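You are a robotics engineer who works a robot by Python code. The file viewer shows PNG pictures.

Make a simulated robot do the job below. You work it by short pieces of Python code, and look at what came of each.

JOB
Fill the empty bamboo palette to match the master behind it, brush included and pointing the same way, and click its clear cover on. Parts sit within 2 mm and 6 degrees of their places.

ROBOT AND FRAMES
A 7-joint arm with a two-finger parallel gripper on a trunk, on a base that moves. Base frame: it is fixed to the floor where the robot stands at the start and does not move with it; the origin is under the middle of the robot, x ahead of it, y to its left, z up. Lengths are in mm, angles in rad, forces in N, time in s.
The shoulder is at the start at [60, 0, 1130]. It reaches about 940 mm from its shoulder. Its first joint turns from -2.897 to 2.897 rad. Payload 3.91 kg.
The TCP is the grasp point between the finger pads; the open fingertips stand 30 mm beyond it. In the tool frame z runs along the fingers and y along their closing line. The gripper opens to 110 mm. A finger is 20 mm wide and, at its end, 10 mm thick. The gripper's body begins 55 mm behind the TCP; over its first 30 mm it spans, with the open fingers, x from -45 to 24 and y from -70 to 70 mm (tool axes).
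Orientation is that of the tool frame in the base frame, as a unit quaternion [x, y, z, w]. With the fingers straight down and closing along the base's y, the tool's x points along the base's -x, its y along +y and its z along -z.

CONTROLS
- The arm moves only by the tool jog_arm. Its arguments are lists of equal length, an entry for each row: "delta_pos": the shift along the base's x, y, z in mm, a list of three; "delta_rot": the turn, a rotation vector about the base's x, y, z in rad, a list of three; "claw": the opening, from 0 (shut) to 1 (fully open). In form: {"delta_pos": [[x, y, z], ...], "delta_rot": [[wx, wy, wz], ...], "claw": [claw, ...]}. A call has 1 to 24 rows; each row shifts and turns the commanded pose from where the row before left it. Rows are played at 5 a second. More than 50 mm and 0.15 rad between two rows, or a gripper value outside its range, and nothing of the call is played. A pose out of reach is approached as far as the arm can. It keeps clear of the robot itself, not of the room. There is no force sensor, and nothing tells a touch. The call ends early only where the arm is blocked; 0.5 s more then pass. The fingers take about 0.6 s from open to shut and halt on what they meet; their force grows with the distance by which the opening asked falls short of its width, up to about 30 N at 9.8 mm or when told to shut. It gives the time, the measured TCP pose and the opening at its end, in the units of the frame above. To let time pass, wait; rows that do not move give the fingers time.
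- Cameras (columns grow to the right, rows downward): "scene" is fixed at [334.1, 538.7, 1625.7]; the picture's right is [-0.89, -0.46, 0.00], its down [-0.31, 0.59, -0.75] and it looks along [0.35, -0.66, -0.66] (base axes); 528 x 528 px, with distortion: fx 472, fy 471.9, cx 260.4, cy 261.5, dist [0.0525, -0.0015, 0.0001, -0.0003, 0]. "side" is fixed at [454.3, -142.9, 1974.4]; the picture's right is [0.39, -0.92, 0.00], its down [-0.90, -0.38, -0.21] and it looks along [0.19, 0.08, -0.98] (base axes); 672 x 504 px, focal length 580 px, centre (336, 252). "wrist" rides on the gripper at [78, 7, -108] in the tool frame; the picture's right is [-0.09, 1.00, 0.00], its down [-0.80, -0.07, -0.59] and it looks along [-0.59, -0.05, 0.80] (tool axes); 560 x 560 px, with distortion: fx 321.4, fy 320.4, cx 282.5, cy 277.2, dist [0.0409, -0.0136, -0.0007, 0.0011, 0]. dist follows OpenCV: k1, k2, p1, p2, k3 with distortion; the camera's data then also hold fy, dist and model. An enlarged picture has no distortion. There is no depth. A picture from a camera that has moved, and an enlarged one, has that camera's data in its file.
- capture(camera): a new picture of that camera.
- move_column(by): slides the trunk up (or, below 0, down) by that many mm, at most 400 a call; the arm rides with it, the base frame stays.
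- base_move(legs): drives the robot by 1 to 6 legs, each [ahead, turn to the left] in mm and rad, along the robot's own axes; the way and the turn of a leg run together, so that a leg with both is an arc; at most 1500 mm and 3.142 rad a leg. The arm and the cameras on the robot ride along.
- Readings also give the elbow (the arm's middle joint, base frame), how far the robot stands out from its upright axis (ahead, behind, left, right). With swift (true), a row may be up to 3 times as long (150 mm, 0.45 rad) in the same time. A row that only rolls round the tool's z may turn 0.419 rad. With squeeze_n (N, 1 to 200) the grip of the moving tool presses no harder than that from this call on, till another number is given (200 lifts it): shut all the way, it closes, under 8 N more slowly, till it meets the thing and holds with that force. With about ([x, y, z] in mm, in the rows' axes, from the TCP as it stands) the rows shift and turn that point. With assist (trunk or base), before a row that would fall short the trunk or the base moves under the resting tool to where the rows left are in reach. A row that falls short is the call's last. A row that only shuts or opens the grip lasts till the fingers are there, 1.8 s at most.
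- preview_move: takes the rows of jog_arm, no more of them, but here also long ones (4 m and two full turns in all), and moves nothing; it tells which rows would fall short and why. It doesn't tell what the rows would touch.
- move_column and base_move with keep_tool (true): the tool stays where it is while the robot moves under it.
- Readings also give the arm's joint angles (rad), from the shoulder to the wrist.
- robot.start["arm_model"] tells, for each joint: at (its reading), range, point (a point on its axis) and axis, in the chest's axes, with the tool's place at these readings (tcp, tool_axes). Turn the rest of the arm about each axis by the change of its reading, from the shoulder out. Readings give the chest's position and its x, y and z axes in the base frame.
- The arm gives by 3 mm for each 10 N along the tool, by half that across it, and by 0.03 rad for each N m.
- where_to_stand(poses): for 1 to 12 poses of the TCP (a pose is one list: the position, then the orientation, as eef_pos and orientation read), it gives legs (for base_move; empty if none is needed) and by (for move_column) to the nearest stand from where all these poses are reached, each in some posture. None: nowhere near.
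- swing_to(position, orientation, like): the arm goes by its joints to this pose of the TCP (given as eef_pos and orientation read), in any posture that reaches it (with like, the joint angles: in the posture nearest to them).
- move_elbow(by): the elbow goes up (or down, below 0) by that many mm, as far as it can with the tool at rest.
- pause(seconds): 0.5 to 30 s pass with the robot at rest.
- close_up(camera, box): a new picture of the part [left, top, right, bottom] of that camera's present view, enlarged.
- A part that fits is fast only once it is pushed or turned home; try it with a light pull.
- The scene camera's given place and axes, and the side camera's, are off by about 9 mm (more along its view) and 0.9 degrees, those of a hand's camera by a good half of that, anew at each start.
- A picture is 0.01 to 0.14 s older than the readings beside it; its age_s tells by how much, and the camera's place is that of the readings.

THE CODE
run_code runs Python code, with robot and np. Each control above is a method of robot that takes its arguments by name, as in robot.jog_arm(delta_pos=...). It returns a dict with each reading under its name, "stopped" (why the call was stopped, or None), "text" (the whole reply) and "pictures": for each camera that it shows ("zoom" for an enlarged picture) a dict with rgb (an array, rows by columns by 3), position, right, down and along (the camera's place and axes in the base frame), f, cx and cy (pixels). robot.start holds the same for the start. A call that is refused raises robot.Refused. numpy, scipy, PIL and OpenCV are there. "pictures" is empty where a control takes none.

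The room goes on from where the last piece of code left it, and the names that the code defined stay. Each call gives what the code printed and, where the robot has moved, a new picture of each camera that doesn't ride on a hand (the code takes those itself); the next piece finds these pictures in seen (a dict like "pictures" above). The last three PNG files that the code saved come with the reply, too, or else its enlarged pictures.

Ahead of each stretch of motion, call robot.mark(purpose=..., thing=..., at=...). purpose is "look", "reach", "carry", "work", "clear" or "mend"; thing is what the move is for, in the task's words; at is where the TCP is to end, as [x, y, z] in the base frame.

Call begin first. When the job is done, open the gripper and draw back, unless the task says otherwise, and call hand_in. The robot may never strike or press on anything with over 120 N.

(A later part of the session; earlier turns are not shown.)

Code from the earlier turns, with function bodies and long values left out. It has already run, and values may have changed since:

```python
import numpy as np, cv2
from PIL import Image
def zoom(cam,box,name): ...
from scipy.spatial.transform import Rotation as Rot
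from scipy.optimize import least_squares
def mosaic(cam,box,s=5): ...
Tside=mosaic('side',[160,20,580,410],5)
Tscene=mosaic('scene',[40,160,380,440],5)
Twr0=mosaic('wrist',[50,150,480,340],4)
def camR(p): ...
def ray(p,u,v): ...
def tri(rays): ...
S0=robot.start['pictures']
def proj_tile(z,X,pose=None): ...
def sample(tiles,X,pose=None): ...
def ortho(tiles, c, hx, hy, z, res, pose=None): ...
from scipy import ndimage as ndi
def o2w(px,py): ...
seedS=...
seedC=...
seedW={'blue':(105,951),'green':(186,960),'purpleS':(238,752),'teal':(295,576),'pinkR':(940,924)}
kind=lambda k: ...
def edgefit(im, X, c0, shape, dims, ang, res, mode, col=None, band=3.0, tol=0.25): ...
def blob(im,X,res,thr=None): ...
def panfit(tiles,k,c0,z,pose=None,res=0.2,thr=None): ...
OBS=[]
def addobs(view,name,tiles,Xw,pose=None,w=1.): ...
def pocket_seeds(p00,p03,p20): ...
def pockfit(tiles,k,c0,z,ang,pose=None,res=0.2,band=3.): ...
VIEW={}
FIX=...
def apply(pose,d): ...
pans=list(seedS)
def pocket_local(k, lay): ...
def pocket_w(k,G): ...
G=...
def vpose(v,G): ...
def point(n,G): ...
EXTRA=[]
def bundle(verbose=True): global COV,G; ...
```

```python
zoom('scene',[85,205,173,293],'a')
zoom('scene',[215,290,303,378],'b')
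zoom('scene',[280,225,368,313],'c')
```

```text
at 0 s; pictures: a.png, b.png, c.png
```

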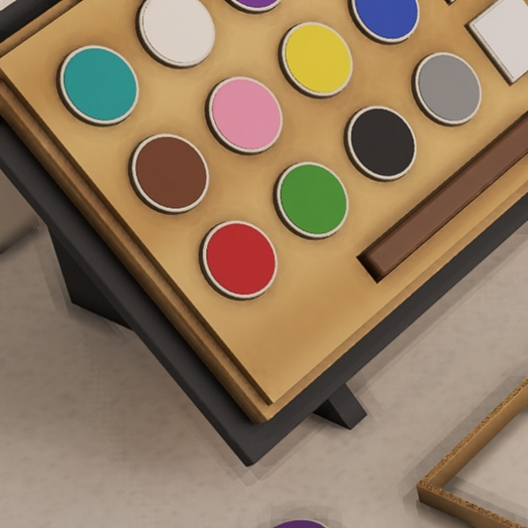

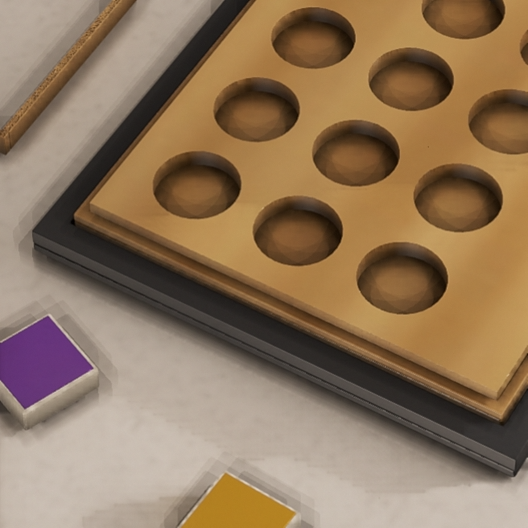

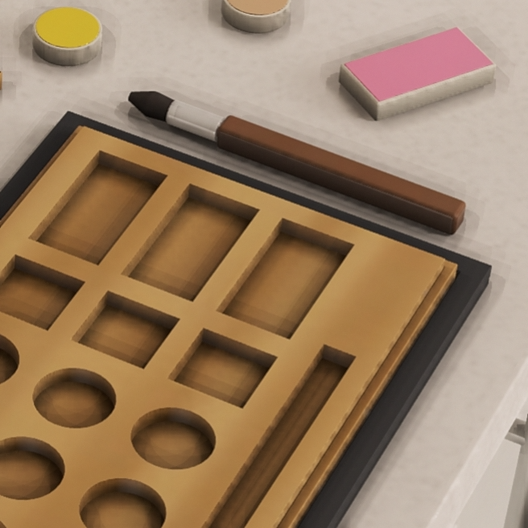

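```python
from PIL import ImageDraw
def grid(im,X,step=10,lab=True,col=(0,255,255)):
    I=Image.fromarray(im); d=ImageDraw.Draw(I); x0,y0=X[0,0,:2]; res=X[0,0,0]-X[1,0,0]
    for x in np.arange(np.ceil(X[-1,0,0]/step)*step,x0,step):
        r=(x0-x)/res; d.line([(0,r),(12,r)],fill=col); d.text((14,r-5),'%d'%x,fill=col)
    for y in np.arange(np.ceil(X[0,-1,1]/step)*step,y0,step):
        c=(y0-y)/res; d.line([(c,0),(c,12)],fill=col); d.text((c-10,14),'%d'%y,fill=col)
    return I
im,X=ortho(Twr0,(560,-170),70,90,G['pal'][3],0.18,vpose('w0',G)); grid(im,X).save('a.png')
im,X=ortho(Twr0,(640,50),60,70,G['zp'][0],0.14,vpose('w0',G)); grid(im,X).save('b.png')
im,X=ortho(Tscene,(580,-260),90,110,G['zp'][0],0.22,vpose('scene',G)); grid(im,X).save('c.png')
print(vpose('w0',G)[0],vpose('scene',G)[0],vpose('side',G)[0])
```

```text
[ 331.5006522   -30.05441986 1340.87972621] [ 331.65912498  532.51983825 1630.511189  ] [ 459.57350732 -142.09564169 1973.62616568]
at 0 s; pictures: a.png, b.png, c.png
```

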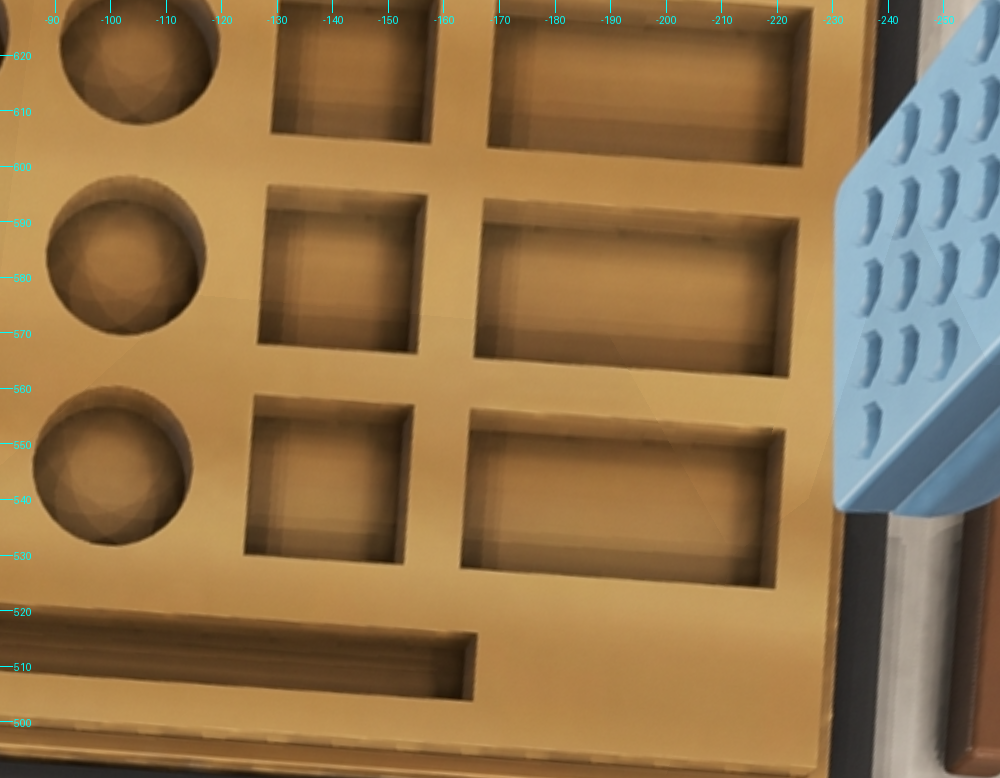

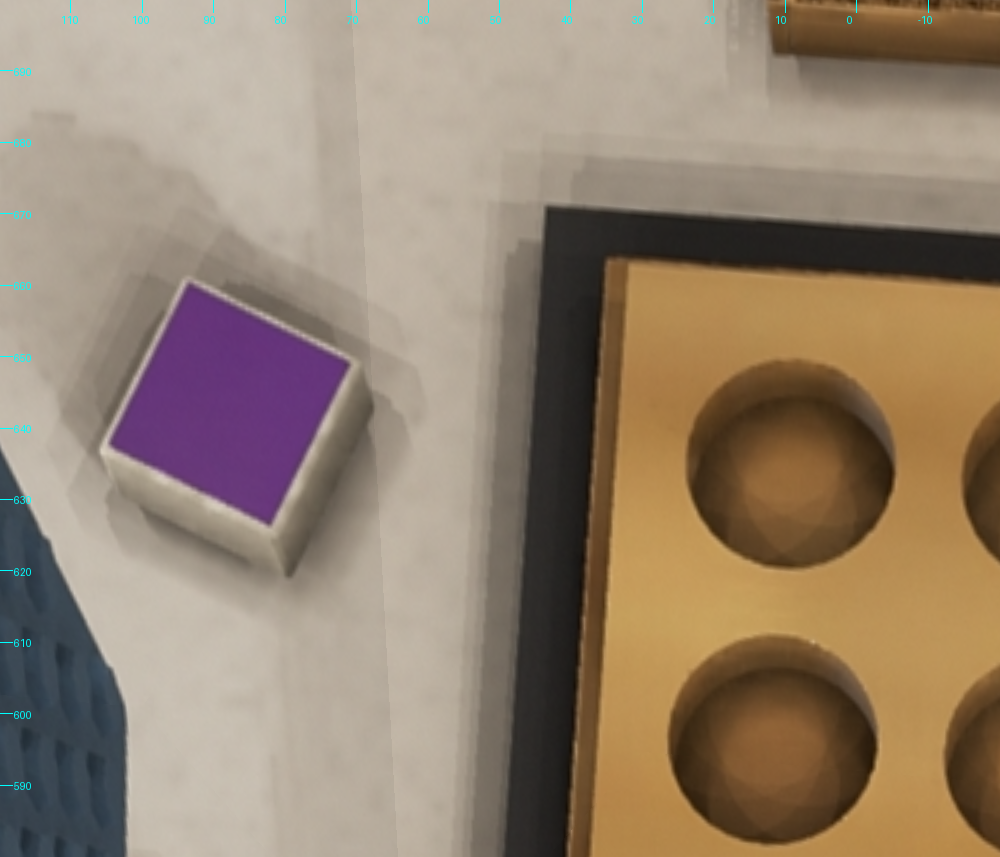

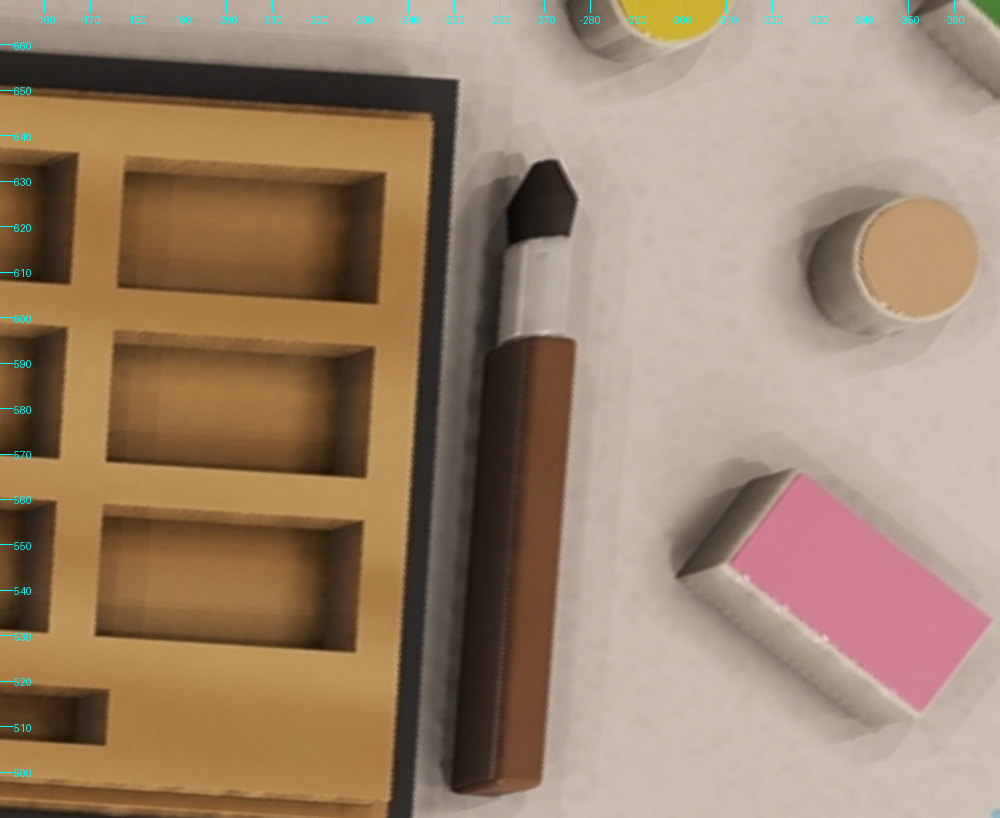

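```python
W0=S0['wrist']
im,X=ortho([W0],(350,-50),300,500,0,1.0,vpose('w0',G)); grid(im,X,50).save('a.png')
im,X=ortho([S0['scene']],(300,-50),400,500,0,1.0,vpose('scene',G)); grid(im,X,50).save('b.png')
zoom('scene',[250,190,528,528],'c')
def quat(yaw,pitch=0):
    # yaw 0: closing along y, camera on the robot's side; pitch>0: fingers lean forward (away from camera side)
    R=Rot.from_euler('z',yaw)*Rot.from_euler('y',-pitch)*Rot.from_quat([0,1,0,0]); return R
for names in (['whiteS'],['white'],['orange'],['grey'],['black'],['whiteS','white','orange']):
    ps=[[*G[n],942,*quat(0).as_quat()] for n in names]
    print(names,robot.where_to_stand(poses=[list(map(float,p)) for p in ps])['text'])
```

```text
['whiteS'] legs: None
by: None
['white'] legs: [[0.0, 0.876], [585.8, 0.0], [0.0, -0.876]]
by: 0.0
['orange'] legs: None
by: None
['grey'] legs: None
by: None
['black'] legs: [[0.0, -1.107], [335.4, 0.0], [0.0, 1.107]]
by: 0.0
['whiteS', 'white', 'orange'] legs: None
by: None
at 0 s; pictures: scene, side, a.png, b.png, c.png
```

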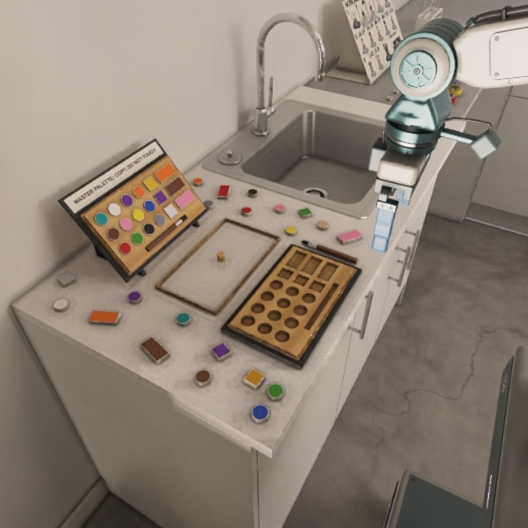

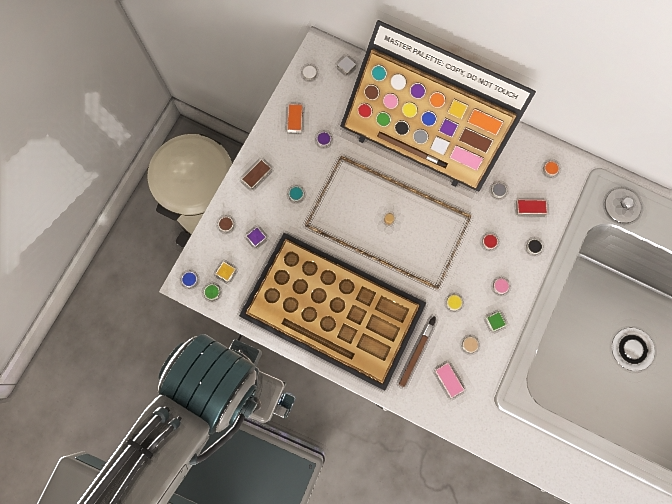

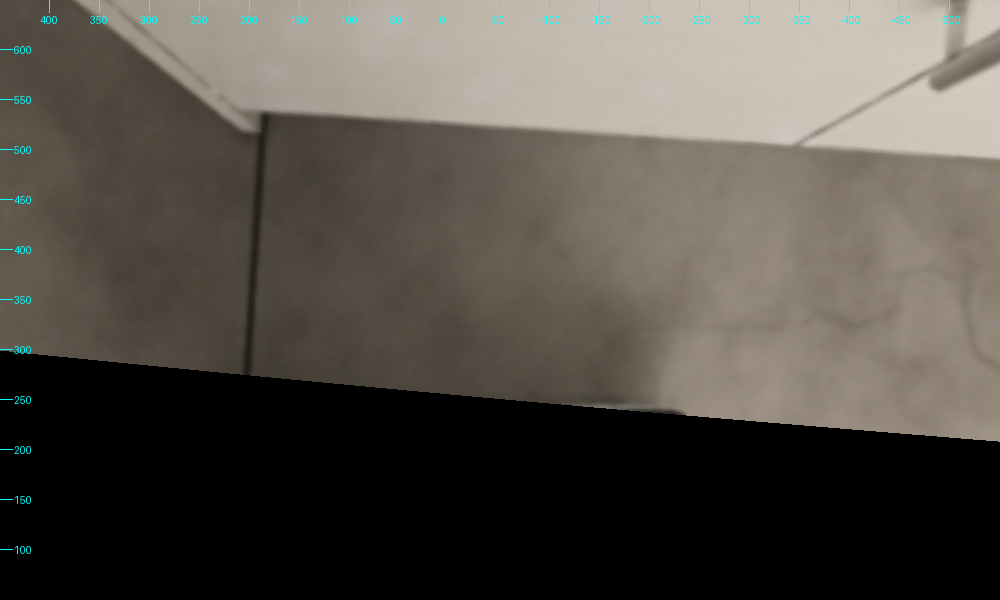

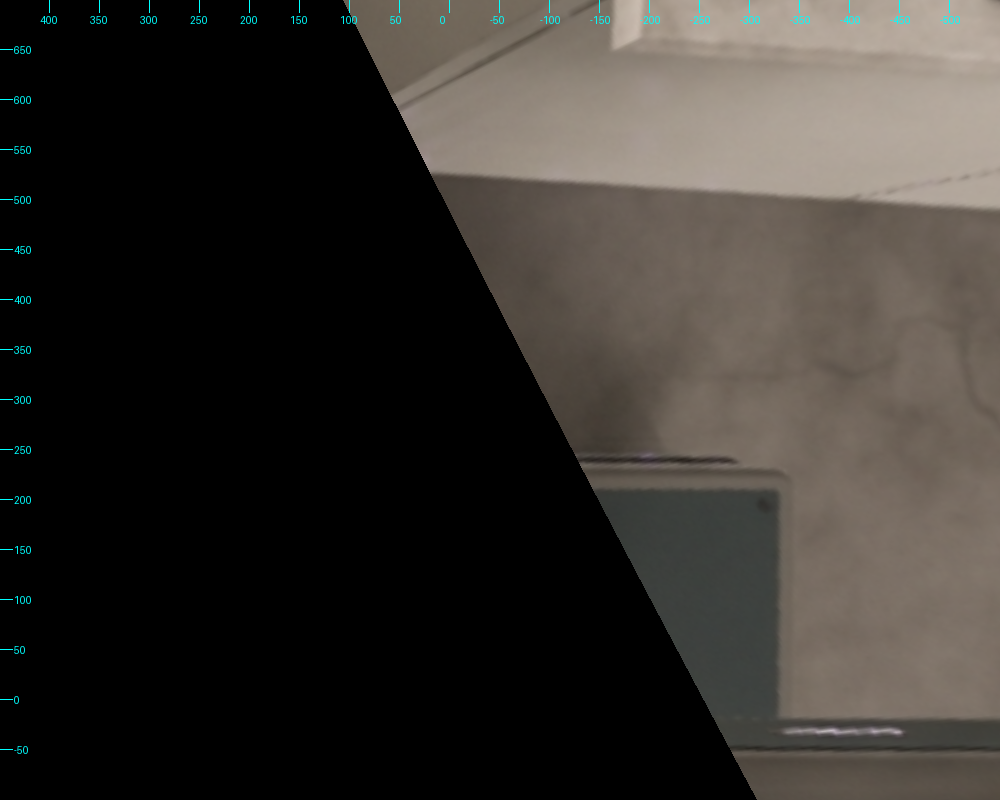

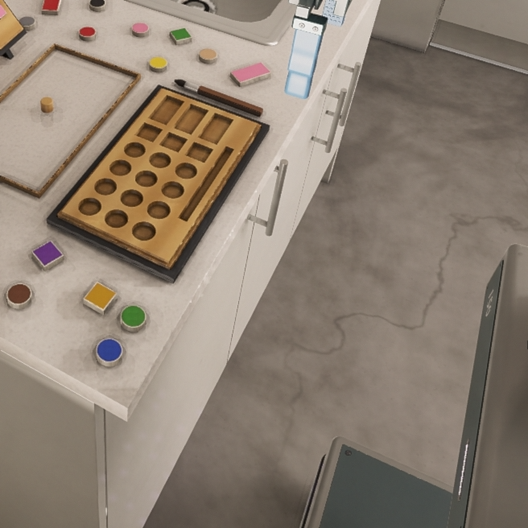

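```python
def cray(view,z,u,v):
    C,R=vpose(view,G); d=R.T@np.array([(u-z['cx'])/z['f'],(v-z['cy'])/z.get('fy',z['f']),1]); return C,d/np.linalg.norm(d)
def onz(r,zz): return r[0]+r[1]*(zz-r[0][2])/r[1][2]
zm=zoom('side',[335,15,545,195],'m')
zi=zoom('scene',[55,135,220,290],'i')
for n,a,b in (('TL',(162,15),(10,227)),('TR',(604,213),(321,26)),('BL',(57,313),(228,486)),('BR',(443,493),(488,256)),('teal',(165,162),(146,285)),('red',(126,267),(221,378))):
    print(n,tri([cray('side',zm,*a),cray('scene',zi,*b)]))
za=zoom('side',[285,10,397,94],'a')
zb=zoom('scene',[0,230,110,340],'b')
zc=zoom('side',[470,90,620,230],'c')
```

```text
TL (array([1045.33126212,   19.49978275, 1083.02744265]), [np.float64(0.06816834518376742), np.float64(0.06816834518354764)])
TR (array([1024.78303556, -274.0153919 , 1085.28697722]), [np.float64(1.1540461052948103), np.float64(1.1540461052952784)])
BL (array([906.47126815,  28.00712507, 925.75386262]), [np.float64(0.9331472897158647), np.float64(0.9331472897159866)])
BR (array([ 887.77779846, -263.65488794,  926.45556456]), [np.float64(0.24383462761556338), np.float64(0.24383462761565175)])
teal (array([ 979.03957501,  -13.42553975, 1038.08423466]), [np.float64(0.13441258176347445), np.float64(0.13441258176352489)])
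red (array([930.44557655, -10.40719149, 980.55222974]), [np.float64(0.11535560019547558), np.float64(0.11535560019560681)])
at 0 s; pictures: a.png, b.png, c.png
```

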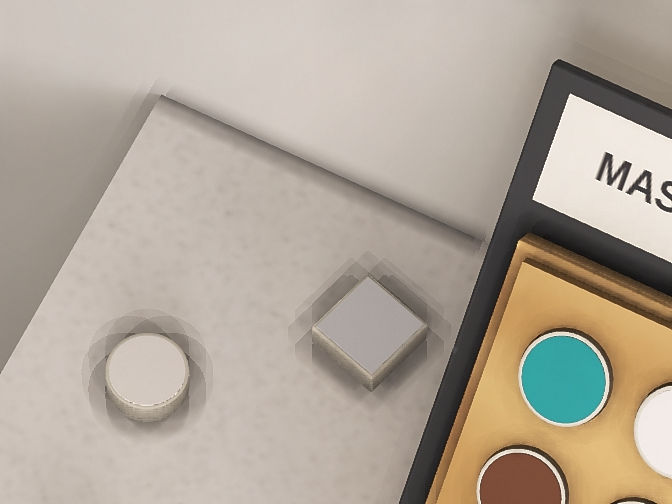

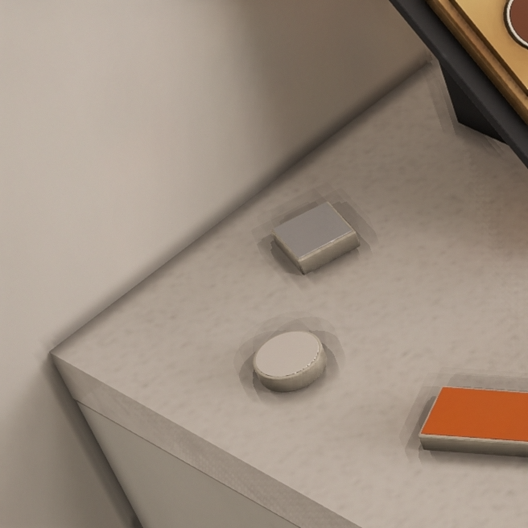

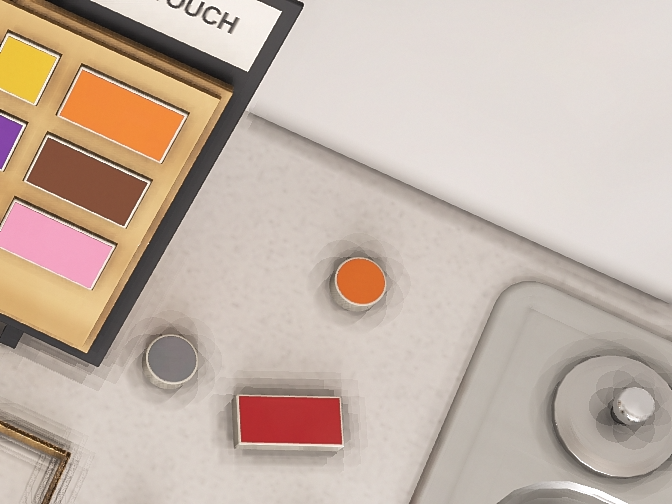

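```python
zc0=G['zp'][0]-9
for z,u,v in ((za,162,96),(za,482,243),(zc,250,114),(zc,670,304)): print('wall',onz(cray('side',z,u,v),zc0).round(1))
print('wall',onz(cray('scene',zb,52,353),zc0).round(1),onz(cray('scene',zb,430,60),zc0).round(1))
print('foot',onz(cray('scene',zb,458,122),zc0).round(1))
zg=zoom('scene',[340,90,510,260],'a')
zh=zoom('side',[150,325,310,445],'b')
zf=zoom('wrist',[0,120,560,440],'c')
```

```text
wall [1095.5  171.   906.8]
wall [1087.4   49.   906.8]
wall [1065.5 -294.8  906.8]
wall [1050.9 -540.7  906.8]
wall [1094.2  172.2  906.8] [1082.7  -52.   906.8]
foot [1039.   -22.4  906.8]
at 0 s; pictures: a.png, b.png, c.png
```

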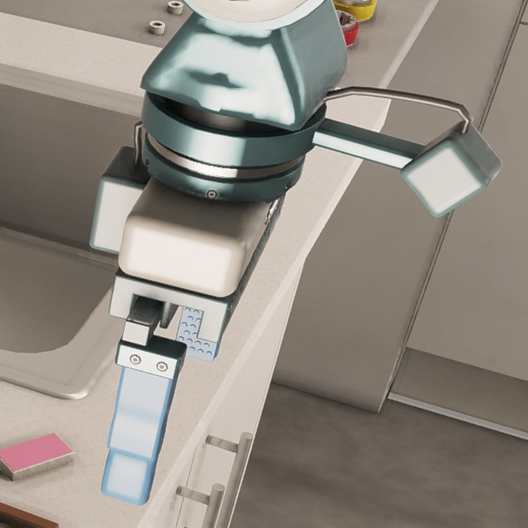

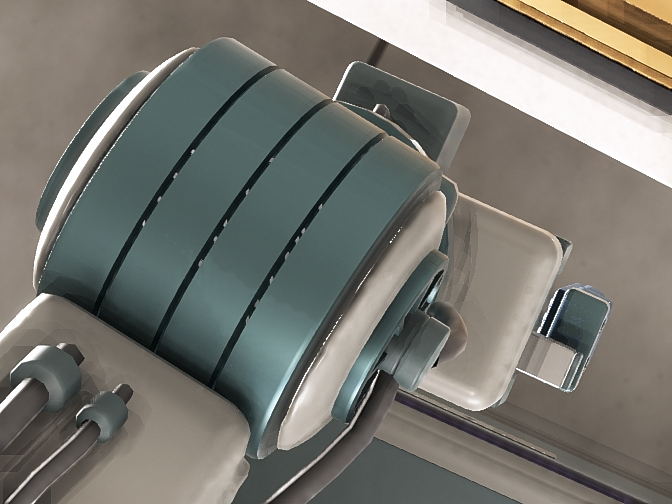

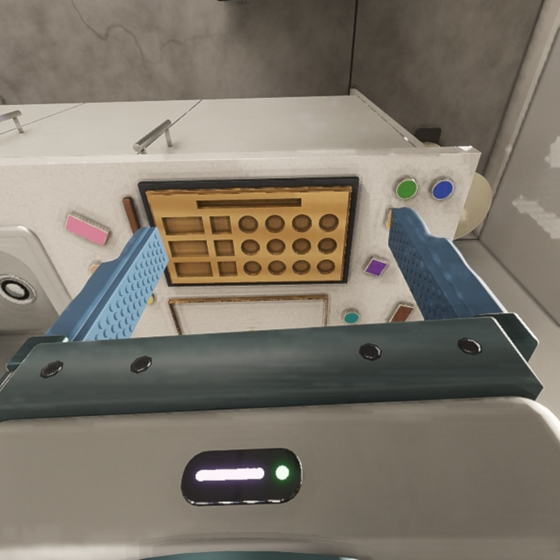

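```python
f0a=zoom('wrist',[105,200,199,294],'a')
f0b=zoom('wrist',[360,185,454,279],'b')
# reach test: shift the targets into the present stand's frame, as if the base stood at (225,-7), heading -0.064
def rel(p,R,b=(225,-7,-0.064)):
    Rb=Rot.from_euler('z',-b[2]); return Rb.apply(np.array(p)-[b[0],b[1],0]), Rb*R
def test(tip,yaw,pitch):
    R=quat(yaw,pitch); tcp=np.array(tip)-R.apply([0,0,30]); p,R2=rel(tcp,R)
    dp=p-np.array(robot.start['eef_pos']); dr=(R2*Rot.from_quat([0,1,0,0]).inv()).as_rotvec()
    return robot.preview_move(delta_pos=[dp.tolist()],delta_rot=[dr.tolist()],claw=[1.0])['text']
for n,yaw,pt in (('whiteS',-45,35),('white',10,5),('white',10,10),('orange',-27,15),('orange',-27,20),('grey',-40,10),('black',-20,0),('blue',0,0)):
    print(n,yaw,pt,test([*G[n],912],np.radians(yaw),np.radians(pt)))
print(test([513,-95,926],np.radians(-94),0))
print(test([543,-140,926],np.radians(-94),np.radians(35)))
```

```text
whiteS -45 35 every row is in reach
white 10 5 every row is in reach
white 10 10 every row is in reach
orange -27 15 would fall short: row 1 (row 1: the arm is stretched; short by 5.0 mm and 0.0 rad; no clear posture reaches the last pose from here; it does with the base 100.0 mm ahead and 0.0 to the left; it does with the tool turned by [0.175, -0.489, 0.087] rad about the base axes; with assist the robot looks for a place from which the rows are in reach)
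orange -27 20 every row is in reach
grey -40 10 every row is in reach
black -20 0 every row is in reach
blue 0 0 every row is in reach
would fall short: row 1 (row 1: joint 4 at its end (1 is at the shoulder); short by 66.0 mm and 0.332 rad; the last pose is in reach with the trunk moved by -150.0 mm; with assist the robot looks for a place from which the rows are in reach)
would fall short: row 1 (row 1: joint 4 at its end (1 is at the shoulder); short by 85.0 mm and 0.471 rad; the last pose is in reach with the trunk moved by -100.0 mm; with assist the robot looks for a place from which the rows are in reach)
at 0 s; pictures: scene, side, a.png, b.png
```

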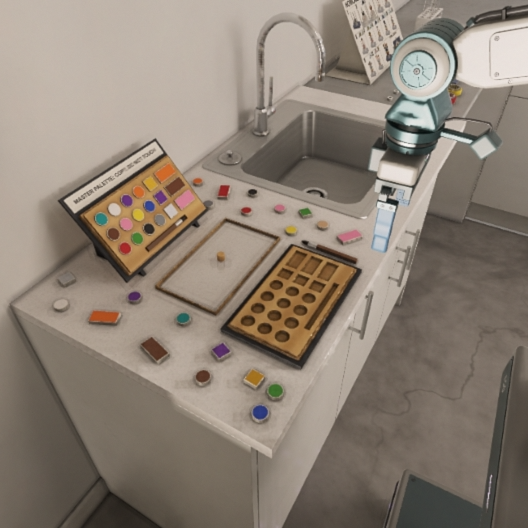

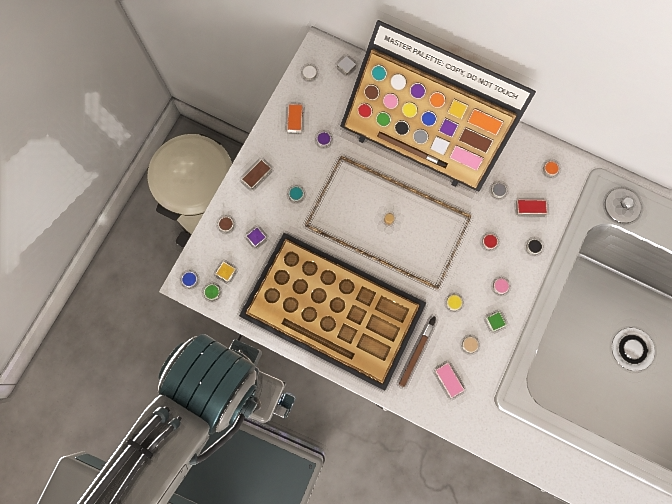

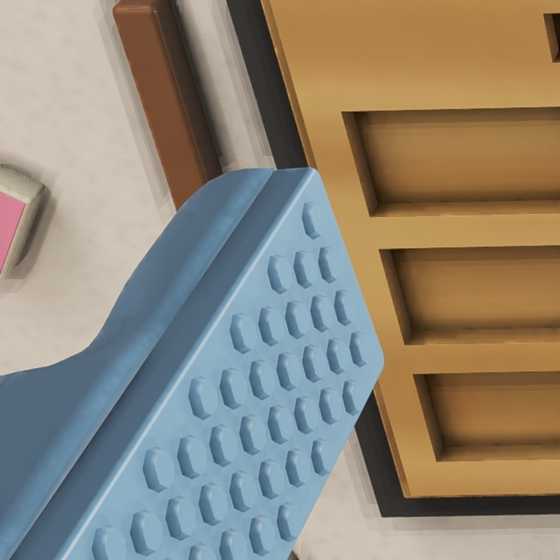

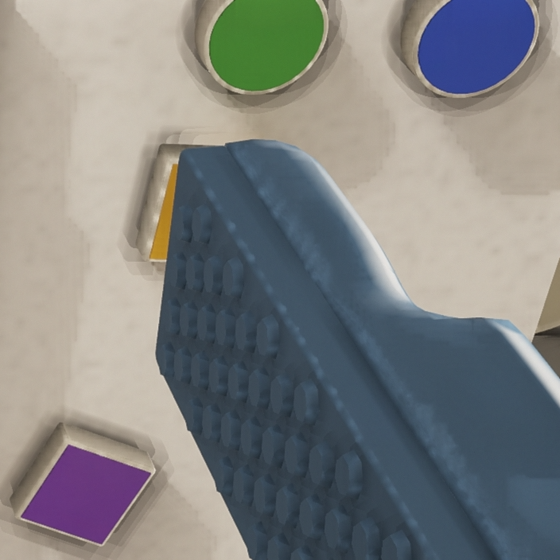

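```python
AM=robot.start['arm_model']
def fk(q):
    Rm=np.eye(3); t=np.zeros(3); pts=[]
    for i in range(7):
        p=np.array(AM['point'][i]); a=np.array(AM['axis'][i]); a=a/np.linalg.norm(a)
        pts.append(Rm@p+t)
        Ri=Rot.from_rotvec(a*(q[i]-AM['at'][i])).as_matrix()
        t=Rm@(p-Ri@p)+t; Rm=Rm@Ri
    return Rm@np.array(AM['tcp'])+t, Rm@np.array(AM['tool_axes']).T, np.array(pts)
for j4 in (0.035,0.2,0.3,0.4,0.6,1,2,2.3,2.45,2.566):
    q=np.array(AM['at']); q[3]=j4; _,_,pts=fk(q); print(j4,np.linalg.norm(pts[5]-pts[1]).round(1))
def wristd(tip,yaw,pitch,b,zs):
    R=quat(np.radians(yaw),np.radians(pitch)); w=np.array(tip)-R.apply([0,0,235]); sh=np.array([b[0]+60*np.cos(b[2]),b[1]+60*np.sin(b[2]),zs])
    return np.linalg.norm(w-sh)
cases=[('whiteS',[*G['whiteS'],912],-45,35),('white',[*G['white'],912],10,10),('orange',[*G['orange'],912],-27,20),('orange',[*G['orange'],912],-27,25),('grey',[*G['grey'],912],-40,10),('black',[*G['black'],912],-20,0),('orangeR',[*G['orangeR'],912],21,0),
 ('blue',[*G['blue'],912],0,0),('green',[*G['green'],912],0,0),('kb',[513,-95,926],-94,0),('k24',[543,-140,926],-94,35),('k24',[543,-140,926],86,35),('k20',[553,13,926],0,0),('k03',[622,-105,926],-27,25),('k23',[546,-100,926],-40,10)]
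for zs in (1130,1030,980,950):
    print(zs,[(c[0],int(wristd(*c[1:],(225,-7,-.064),zs))) for c in cases])
print([(c[0],int(wristd(*c[1:],(130,-4,-.064),1130))) for c in cases])
```

```text
0.035 731.1
0.2 733.8
0.3 733.0
0.4 730.4
0.6 719.7
1 676.9
2 458.7
2.3 368.2
2.45 319.8
2.566 281.2
1130 [('whiteS', 683), ('white', 683), ('orange', 717), ('orange', 698), ('grey', 651), ('black', 672), ('orangeR', 621), ('blue', 296), ('green', 266), ('kb', 245), ('k24', 267), ('k24', 362), ('k20', 270), ('k03', 253), ('k23', 239)]
1030 [('whiteS', 686), ('white', 692), ('orange', 725), ('orange', 705), ('grey', 660), ('black', 682), ('orangeR', 632), ('blue', 318), ('green', 290), ('kb', 276), ('k24', 281), ('k24', 373), ('k20', 299), ('k03', 275), ('k23', 270)]
980 [('whiteS', 693), ('white', 702), ('orange', 733), ('orange', 713), ('grey', 671), ('black', 692), ('orangeR', 643), ('blue', 340), ('green', 313), ('kb', 303), ('k24', 301), ('k24', 387), ('k20', 324), ('k03', 299), ('k23', 297)]
950 [('whiteS', 699), ('white', 710), ('orange', 740), ('orange', 720), ('grey', 679), ('black', 700), ('orangeR', 652), ('blue', 355), ('green', 330), ('kb', 321), ('k24', 316), ('k24', 399), ('k20', 342), ('k03', 316), ('k23', 315)]
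[('whiteS', 774), ('white', 776), ('orange', 804), ('orange', 785), ('grey', 740), ('black', 753), ('orangeR', 714), ('blue', 375), ('green', 351), ('kb', 336), ('k24', 362), ('k24', 435), ('k20', 365), ('k03', 347), ('k23', 332)]
at 0 s; pictures: none, as the robot has not moved
```

```python
def rd(r):
    return np.array(r['eef_pos'],float),Rot.from_quat(r['orientation'])
WT={}; WP={}
def wview(name,box=(0,20,560,345),s=4):
    r=robot.capture(camera='wrist'); T=mosaic('wrist',list(box),s)
    WT[name]=T; VIEW[name]=(np.array(T[0]['position'],float),camR(T[0])); WP[name]=r
    return T
robot.mark(purpose='reach',thing='teal round pan',at=[750,53,942])
r=robot.base_move(legs=[[225,-0.064]]); print(r['text'])
wview('w1')
Image.fromarray(WP['w1']['pictures']['wrist']['rgb']).save('a.png')
print(WP['w1']['text'])
```

```text
clock: 2.0
eef_pos: [631.3, -74.7, 1233.4]
orientation: [0.033, 0.999, 0.0, 0.001]
opening: 109.9
joint angles: [0.269, -0.08, 0.143, 1.967, 0.012, 1.255, -0.129]
elbow: [292.8, -10.0, 1511.4]
trunk travel left (down, up): [-575.0, 35.0]
robot x, y, heading: [225.6, -8.4, -0.066]
stands out: [455.0, 250.0, 258.0, 258.0]
chest position: [225.3, -7.0, 1129.7]
chest axes: [[0.9978, -0.0661, -0.0004], [0.0661, 0.9978, -0.0001], [0.0004, 0.0001, 1.0]]
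taken
at 2 s; pictures: scene, side, a.png
```

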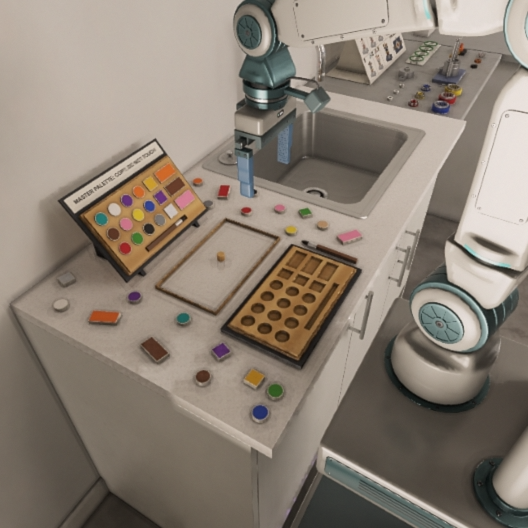

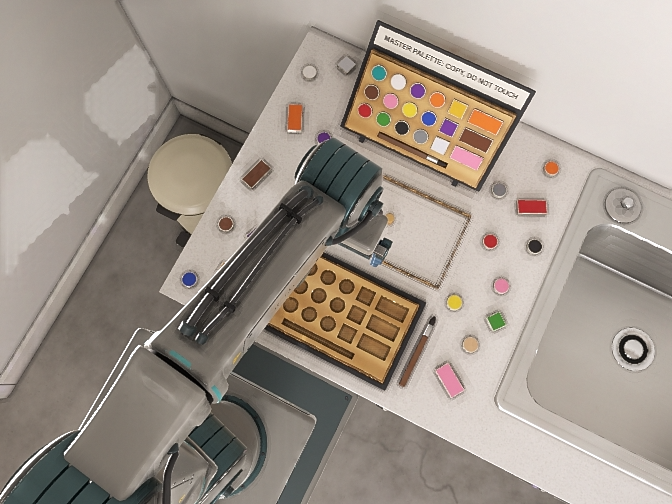

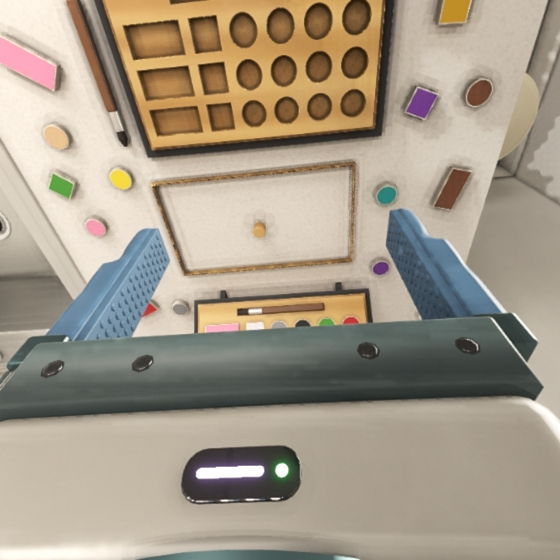

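```python
zs=zoom('side',[180,320,420,500],'a')
zt=zoom('scene',[290,260,528,498],'b')
def autoobs(name,names,minq=.75,verbose=False):
    T=WT[name]; pose=vpose(name,G); n=0
    for k in names:
        Xp=point(k,G); u,v,d=proj_tile(WP[name]['pictures']['wrist'],Xp,pose)
        if not(d>0 and 12<u<548 and 25<v<325): continue
        try:
            if k in pans: c,dm,an,q=panfit(T,k,Xp[:2],Xp[2],pose,res=0.15); ex={'O':[12.7],'S':[12.7,12.7],'R':[26.6,12.7]}[kind(k)]
            else:
                c,dm,an,q=pockfit(T,k,Xp[:2],Xp[2],G['pal'][2]-np.pi/2,pose,res=0.15,band=2.5)
                ex=[71.8,6.1] if k=='kb' else [14.3] if int(k[2])<4 else [14.35,14.35] if k[2]=='4' else [28.3,14.35]
        except Exception as e: continue
        good=q>minq and np.abs(np.array(dm)-ex).max()<0.55 and np.linalg.norm(c-Xp[:2])<5
        if verbose: print(k,(c-Xp[:2]).round(2),np.round(dm,2),round(q,2),good)
        if good: addobs(name,k,T,[*c,Xp[2]],pose); n+=1
    return n
pockets=[f'k{i}{j}' for i in range(3) for j in range(6)]+['kb']
autoobs('w1',pans+pockets,verbose=True)
s,sd=bundle()
```

```text
brown [ 0.01 -1.31] [12.91] 1.0 True
purpleS [ 0.15 -1.39] [12.82 12.78] 1.0 True
teal [ 0.3  -1.31] [12.91] 1.0 True
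brownR [ 0.17 -1.4 ] [26.77 12.77] 1.0 True
purple [ 0.45 -1.37] [12.93] 1.0 True
orangeR [  4.35 -14.78] [50.55 20.19] 0.8 False
white [-15.81   9.75] [33.02] 0.64 False
grey [ 1.22 -2.21] [13.04] 0.99 True
redR [ -8.98 -13.54] [55.07 26.93] 0.76 False
red [3.86 4.24] [41.09] 0.66 False
black [-1.94 -5.05] [55.55] 0.96 False
pink [ 0.49 -3.19] [12.83] 0.96 True
yellow [ 0.34 -2.31] [12.99] 0.99 True
greenS [ 0.47 -2.82] [12.87 12.88] 1.0 True
tan [ 4.4  -3.07] [12.59] 0.63 False
pinkR [-0.04 -3.23] [26.85 13.38] 0.97 False
k00 [ 0.14 -1.43] [14.32] 0.91 True
k01 [ 0.19 -1.5 ] [14.32] 0.91 True
k02 [-0.45 -1.56] [13.81] 0.8 True
k03 [-0.37 -1.29] [13.75] 0.78 False
k04 [-0.32 -1.77] [14.43 13.76] 1.0 False
k05 [-0.26 -1.95] [28.49 13.79] 1.0 False
k10 [ 0.03 -1.45] [14.3] 0.92 True
k11 [-0.02 -1.53] [14.25] 0.8 True
k12 [-0.23 -1.58] [14.06] 0.97 True
k13 [-0.13 -1.31] [13.94] 0.92 True
k14 [-0.13 -1.83] [14.43 14.06] 1.0 True
k15 [-0.08 -2.02] [28.48 14.08] 0.99 True
k22 [ 0.15 -1.65] [14.11] 0.64 False
k23 [ 0.29 -1.39] [13.95] 0.76 True
k24 [ 0.43 -1.92] [14.44 13.94] 0.85 True
k25 [ 0.12 -2.08] [28.49 14.31] 1.0 True
cost 112.0 n 280
side [ 6.9530e-01 -4.2867e+00  1.8008e+00 -2.7000e-03 -9.1000e-03  4.7000e-03] +- [2.8923e+00 2.8406e+00 3.4144e+00 1.8000e-03 2.0000e-03 2.2000e-03]
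scene [ 4.1595 -7.3369  0.8748  0.0141 -0.0084 -0.0153] +- [3.0989e+00 2.7913e+00 3.5905e+00 8.0000e-04 1.8000e-03 1.6000e-03]
he [ 1.3004e+00 -1.7975e+00  5.6500e-01  5.7000e-03  3.9000e-03 -6.0000e-04] +- [2.4846e+00 2.4564e+00 3.2183e+00 1.2000e-03 1.7000e-03 2.0000e-03]
pal [ 6.285719e+02  7.613200e+00 -6.740000e-02  9.251985e+02] +- [2.7789e+00 2.6507e+00 2.3000e-03 3.2994e+00]
lay [  37.9117   37.8749  152.7257  205.6335  109.7426 -107.7357] +- [0.0957 0.0967 0.3783 0.504  0.2999 0.2856]
zp [917.0161] +- [3.3164]
at 2 s; pictures: a.png, b.png
```

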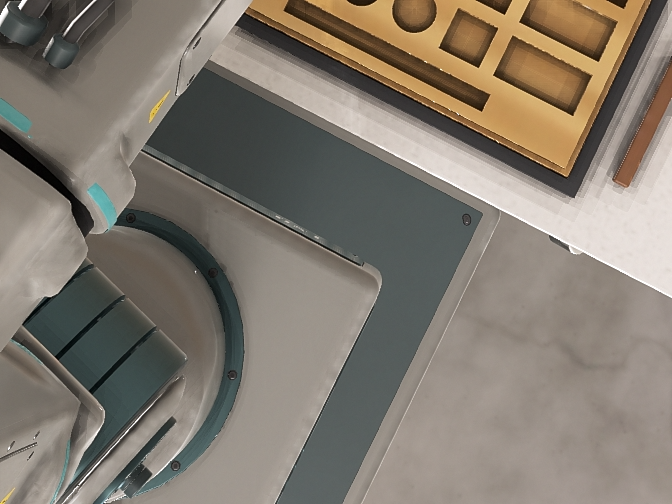

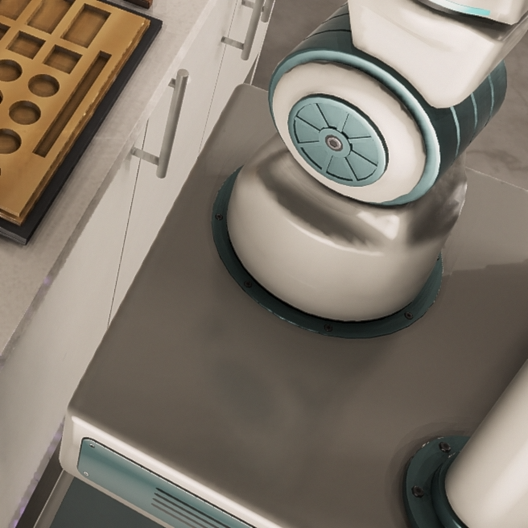

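```python
Xd,e=tri([cray('side',zs,378,272),cray('scene',zt,243,85)]); print('deck corner',Xd,e)
print('deck left',onz(cray('scene',zt,68,410),Xd[2]))
print('handle',tri([cray('scene',zt,181,73),(lambda C,R:(C,R.T@np.r_[cv2.undistortPoints(np.array([[[(138-282.5)/321.4,(150-277.2)/320.4]]]),np.eye(3),W0['dist'])[0,0],1]/np.linalg.norm(np.r_[(138-282.5)/321.4,(150-277.2)/320.4,1])))(*vpose('w0',G))]))
```

```text
deck corner [ 385.42913892 -143.95870578  961.67676725] [np.float64(4.516107563669113), np.float64(4.516107563669003)]
deck left [408.57791875 195.24550073 961.67676725]
handle (array([ 443.40171951, -234.60055583,  873.80923741]), [np.float64(9.148462477761546), np.float64(8.51726311854344)])
at 2 s; pictures: none, as the robot has not moved
```

```python
r=robot.move_column(by=-150); print(r['text'])
last=r
wview('w2')
Image.fromarray(WP['w2']['pictures']['wrist']['rgb']).save('a.png')
```

```text
clock: 4.4
eef_pos: [630.7, -74.3, 1085.4]
orientation: [0.033, 0.999, 0.0, 0.001]
opening: 109.9
joint angles: [0.265, -0.08, 0.14, 1.965, 0.012, 1.255, -0.127]
elbow: [291.5, -9.5, 1360.1]
trunk travel left (down, up): [-425.0, 185.0]
robot x, y, heading: [225.6, -8.4, -0.066]
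stands out: [455.0, 250.0, 258.0, 258.0]
chest position: [225.9, -7.2, 979.7]
chest axes: [[0.9979, -0.0655, 0.0], [0.0655, 0.9979, -0.0001], [0.0, 0.0001, 1.0]]
at 4 s; pictures: scene, side, a.png
```

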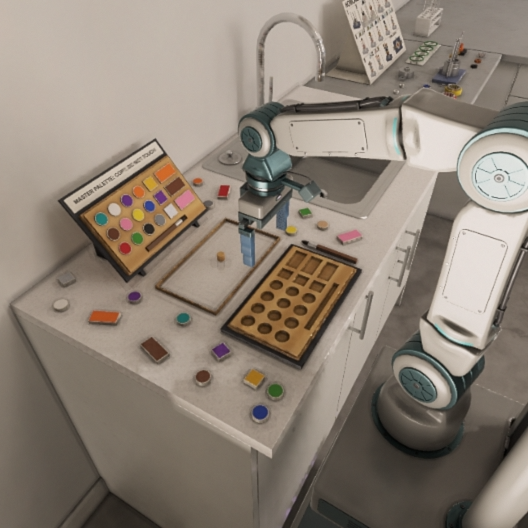

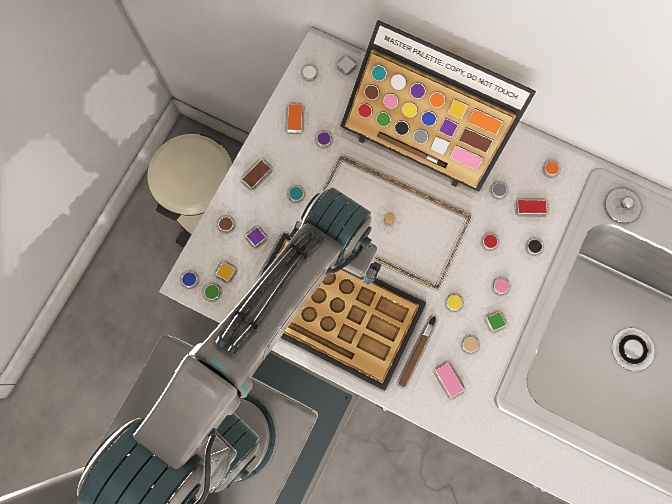

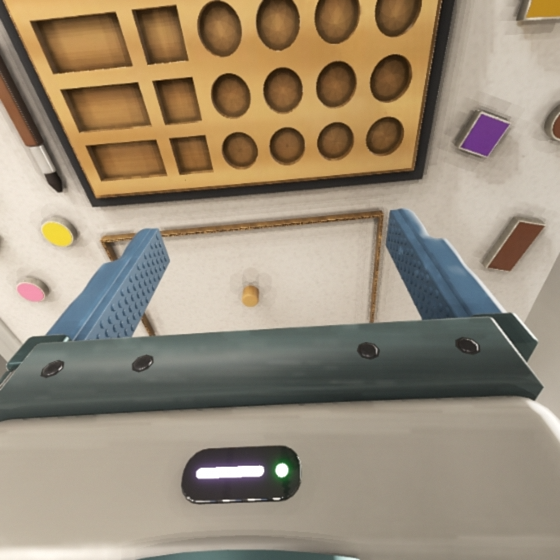

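```python
def camintool(r,p):
    P,R=rd(r); return R.inv().apply(np.array(p['position'])-P).round(2), (camR(p)@R.as_matrix()).round(4)
print(camintool(robot.start,Twr0[0])); print(camintool(last,WT['w2'][0]))
print(camintool({'eef_pos':[631.3,-74.7,1233.4],'orientation':[0.033,0.999,0,0.001]},WT['w1'][0]))
print(last['eef_pos'],last['orientation'], WP['w2'].keys())
```

```text
(array([  77.9,    9.4, -109.4]), array([[-0.0898,  0.996 , -0.001 ],
       [-0.8005, -0.0728, -0.5949],
       [-0.5926, -0.0526,  0.8038]]))
(array([  76.22,    7.18, -108.05]), array([[-0.0873,  0.9962,  0.0019],
       [-0.8018, -0.0691, -0.5936],
       [-0.5912, -0.0533,  0.8048]]))
(array([  77.44,    7.5 , -109.95]), array([[-8.860e-02,  9.961e-01,  8.000e-04],
       [-8.020e-01, -7.090e-02, -5.932e-01],
       [-5.908e-01, -5.320e-02,  8.051e-01]]))
[630.7, -74.3, 1085.4] [0.033, 0.999, 0.0, 0.001] dict_keys(['stopped', 'text', 'taken', 'pictures'])
at 4 s; pictures: none, as the robot has not moved
```

```python
for v in VIEW: print(v,VIEW[v][0],VIEW[v][1].round(4).tolist())
def pockfit2(tiles,k,c0,z,ang,pose,res=0.12,band=2.5,free=False):
    if k=='kb': sh,d='R',[71.8,6.1]
    elif int(k[2])<4: sh,d='O',[HP]
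    elif k[2]=='4': sh,d='R',[HP,HP]
    else: sh,d='R',[HP+14,HP]
    hw=82 if k=='kb' else 36 if d[0]>20 else 22
    im,X=ortho(tiles,c0,hw,hw,z,res,pose)
    valid=ndi.binary_erosion((im.sum(2)>0)&(im[...,0].astype(int)>im[...,2].astype(int)+8),iterations=3).astype(np.float32)
    f=cv2.GaussianBlur(np.log(im.astype(np.float32).mean(2)+5),(0,0),1.0); x0,y0=X[0,0,:2]
    samp=lambda F,P:cv2.remap(F,((y0-P[...,1])/res).astype(np.float32),((x0-P[...,0])/res).astype(np.float32),cv2.INTER_LINEAR)
    c=np.array(c0,float); C=pose[0]; a=ang
    for bd in (band,1.2,0.7):
        if sh=='O':
            th=np.linspace(0,2*np.pi,120,endpoint=False); N=np.stack([np.cos(th),np.sin(th)],1); B=c+d[0]*N
        else:
            e1=np.array([np.cos(a),np.sin(a)]); e2=np.array([-e1[1],e1[0]]); B=[];N=[]
            for n,t,p,q in ((e1,e2,d[0],d[1]),(-e1,e2,d[0],d[1]),(e2,e1,d[1],d[0]),(-e2,e1,d[1],d[0])):
                for u in np.linspace(-.8,.8,30): B.append(c+n*p+t*u*q);N.append(n)
            B=np.array(B);N=np.array(N)
        wall=((B-C[:2])*N).sum(1)*7/(C[2]-z+7)   # seen width of the wall
        ts=np.arange(-bd,bd+1e-6,0.04); Pp=B[:,None]+ts[None,:,None]*N[:,None]
        g=samp(f,Pp); ok=(samp(valid,Pp).min(1)>.5)&((wall<0.1)|(wall>bd+1.0))
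        dg=np.gradient(ndi.gaussian_filter1d(g,2,axis=1,mode='nearest'),axis=1); i=dg.argmax(1)
        ok&=(i>1)&(i<len(ts)-2)&(dg.max(1)>0.002)
        if ok.sum()<30: return c,0,0,None
        t=ts[i][ok]; n=N[ok]
        if np.linalg.eigvalsh(n.T@n)[0]<6: return c,0,0,None
        s=least_squares(lambda p:np.r_[t-n@p[:2]-p[2],p[2]*(0.01 if free else 5)],[0,0,0],loss='cauchy',f_scale=0.1); c=c+s.x[:2]
    return c,float((np.abs(s.fun)<.2).mean()),int(ok.sum()),s.x[2]
HP=14.35
WT['w0']=Twr0; WP['w0']={'pictures':{'wrist':W0}}
for v in ('w0','w2'):
  for k in pockets[:12]:
    Xp=point(k,G); c,q,n,dr=pockfit2(WT[v],k,Xp[:2],Xp[2],G['pal'][2]-np.pi/2,vpose(v,G),free=True)
    print(v,k,(c-Xp[:2]).round(2),round(q,2),n,dr)
```

```text
w0 [ 331.9  -31.4 1342.5] [[0.0898, 0.996, 0.001], [0.8005, -0.0728, 0.5949], [0.5926, -0.0526, -0.8038]]
w1 [ 554.3  -62.1 1343.2] [[0.1541, 0.988, -0.0006], [0.7943, -0.1236, 0.5948], [0.5876, -0.0921, -0.8039]]
w2 [ 554.9  -62.1 1193.3] [[0.1528, 0.9882, -0.0017], [0.7943, -0.1218, 0.5952], [0.588, -0.0923, -0.8036]]
w0 k00 [ 0.02 -0.02] 0.95 107 -0.07858523972378788
w0 k01 [ 0.04 -0.02] 0.98 108 -0.06815550074884599
w0 k02 [ 0.05 -0.02] 1.0 106 -0.07343061291594484
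w0 k03 [ 0.07 -0.04] 0.97 108 -0.0665117679838235
w0 k04 [0.05 0.01] 0.98 120 0.0041446933757493636
w0 k05 [0.06 0.  ] 0.95 120 0.008638963557468468
w0 k10 [-0.03  0.02] 0.98 106 -0.09129797878693335
w0 k11 [-0.02  0.  ] 0.99 106 -0.0829617475212612
w0 k12 [ 0.   -0.01] 0.94 105 -0.08195621233722937
w0 k13 [ 0.01 -0.01] 0.97 105 -0.07777792318180732
w0 k14 [0.02 0.02] 0.99 120 -0.002066327725638782
w0 k15 [-0.  0.] 0.98 120 0.011844866852698864
w2 k00 [ 0.72 -1.35] 0.99 95 -0.043687772985452025
w2 k01 [ 0.82 -1.23] 1.0 87 -0.04407289226617778
w2 k02 [ 0.93 -1.18] 0.99 82 -0.03645196028913063
w2 k03 [ 1.01 -1.13] 0.98 90 -0.02327934659602951
w2 k04 [ 1.1  -1.02] 0.99 120 0.05336937377160989
w2 k05 [ 1.22 -1.  ] 1.0 120 0.06053281461686251
w2 k10 [ 0.79 -1.4 ] 1.0 86 -0.03688282738570242
w2 k11 [ 0.85 -1.32] 1.0 51 -0.05629701496959414
w2 k12 [ 0.86 -1.24] 1.0 48 -0.11694938200378964
w2 k13 [ 1.06 -1.23] 1.0 60 -0.0030801798916860216
w2 k14 [ 1.16 -1.12] 1.0 90 0.06974211714500676
w2 k15 [ 1.24 -1.09] 1.0 90 0.058659016428240146
at 4 s; pictures: none, as the robot has not moved
```

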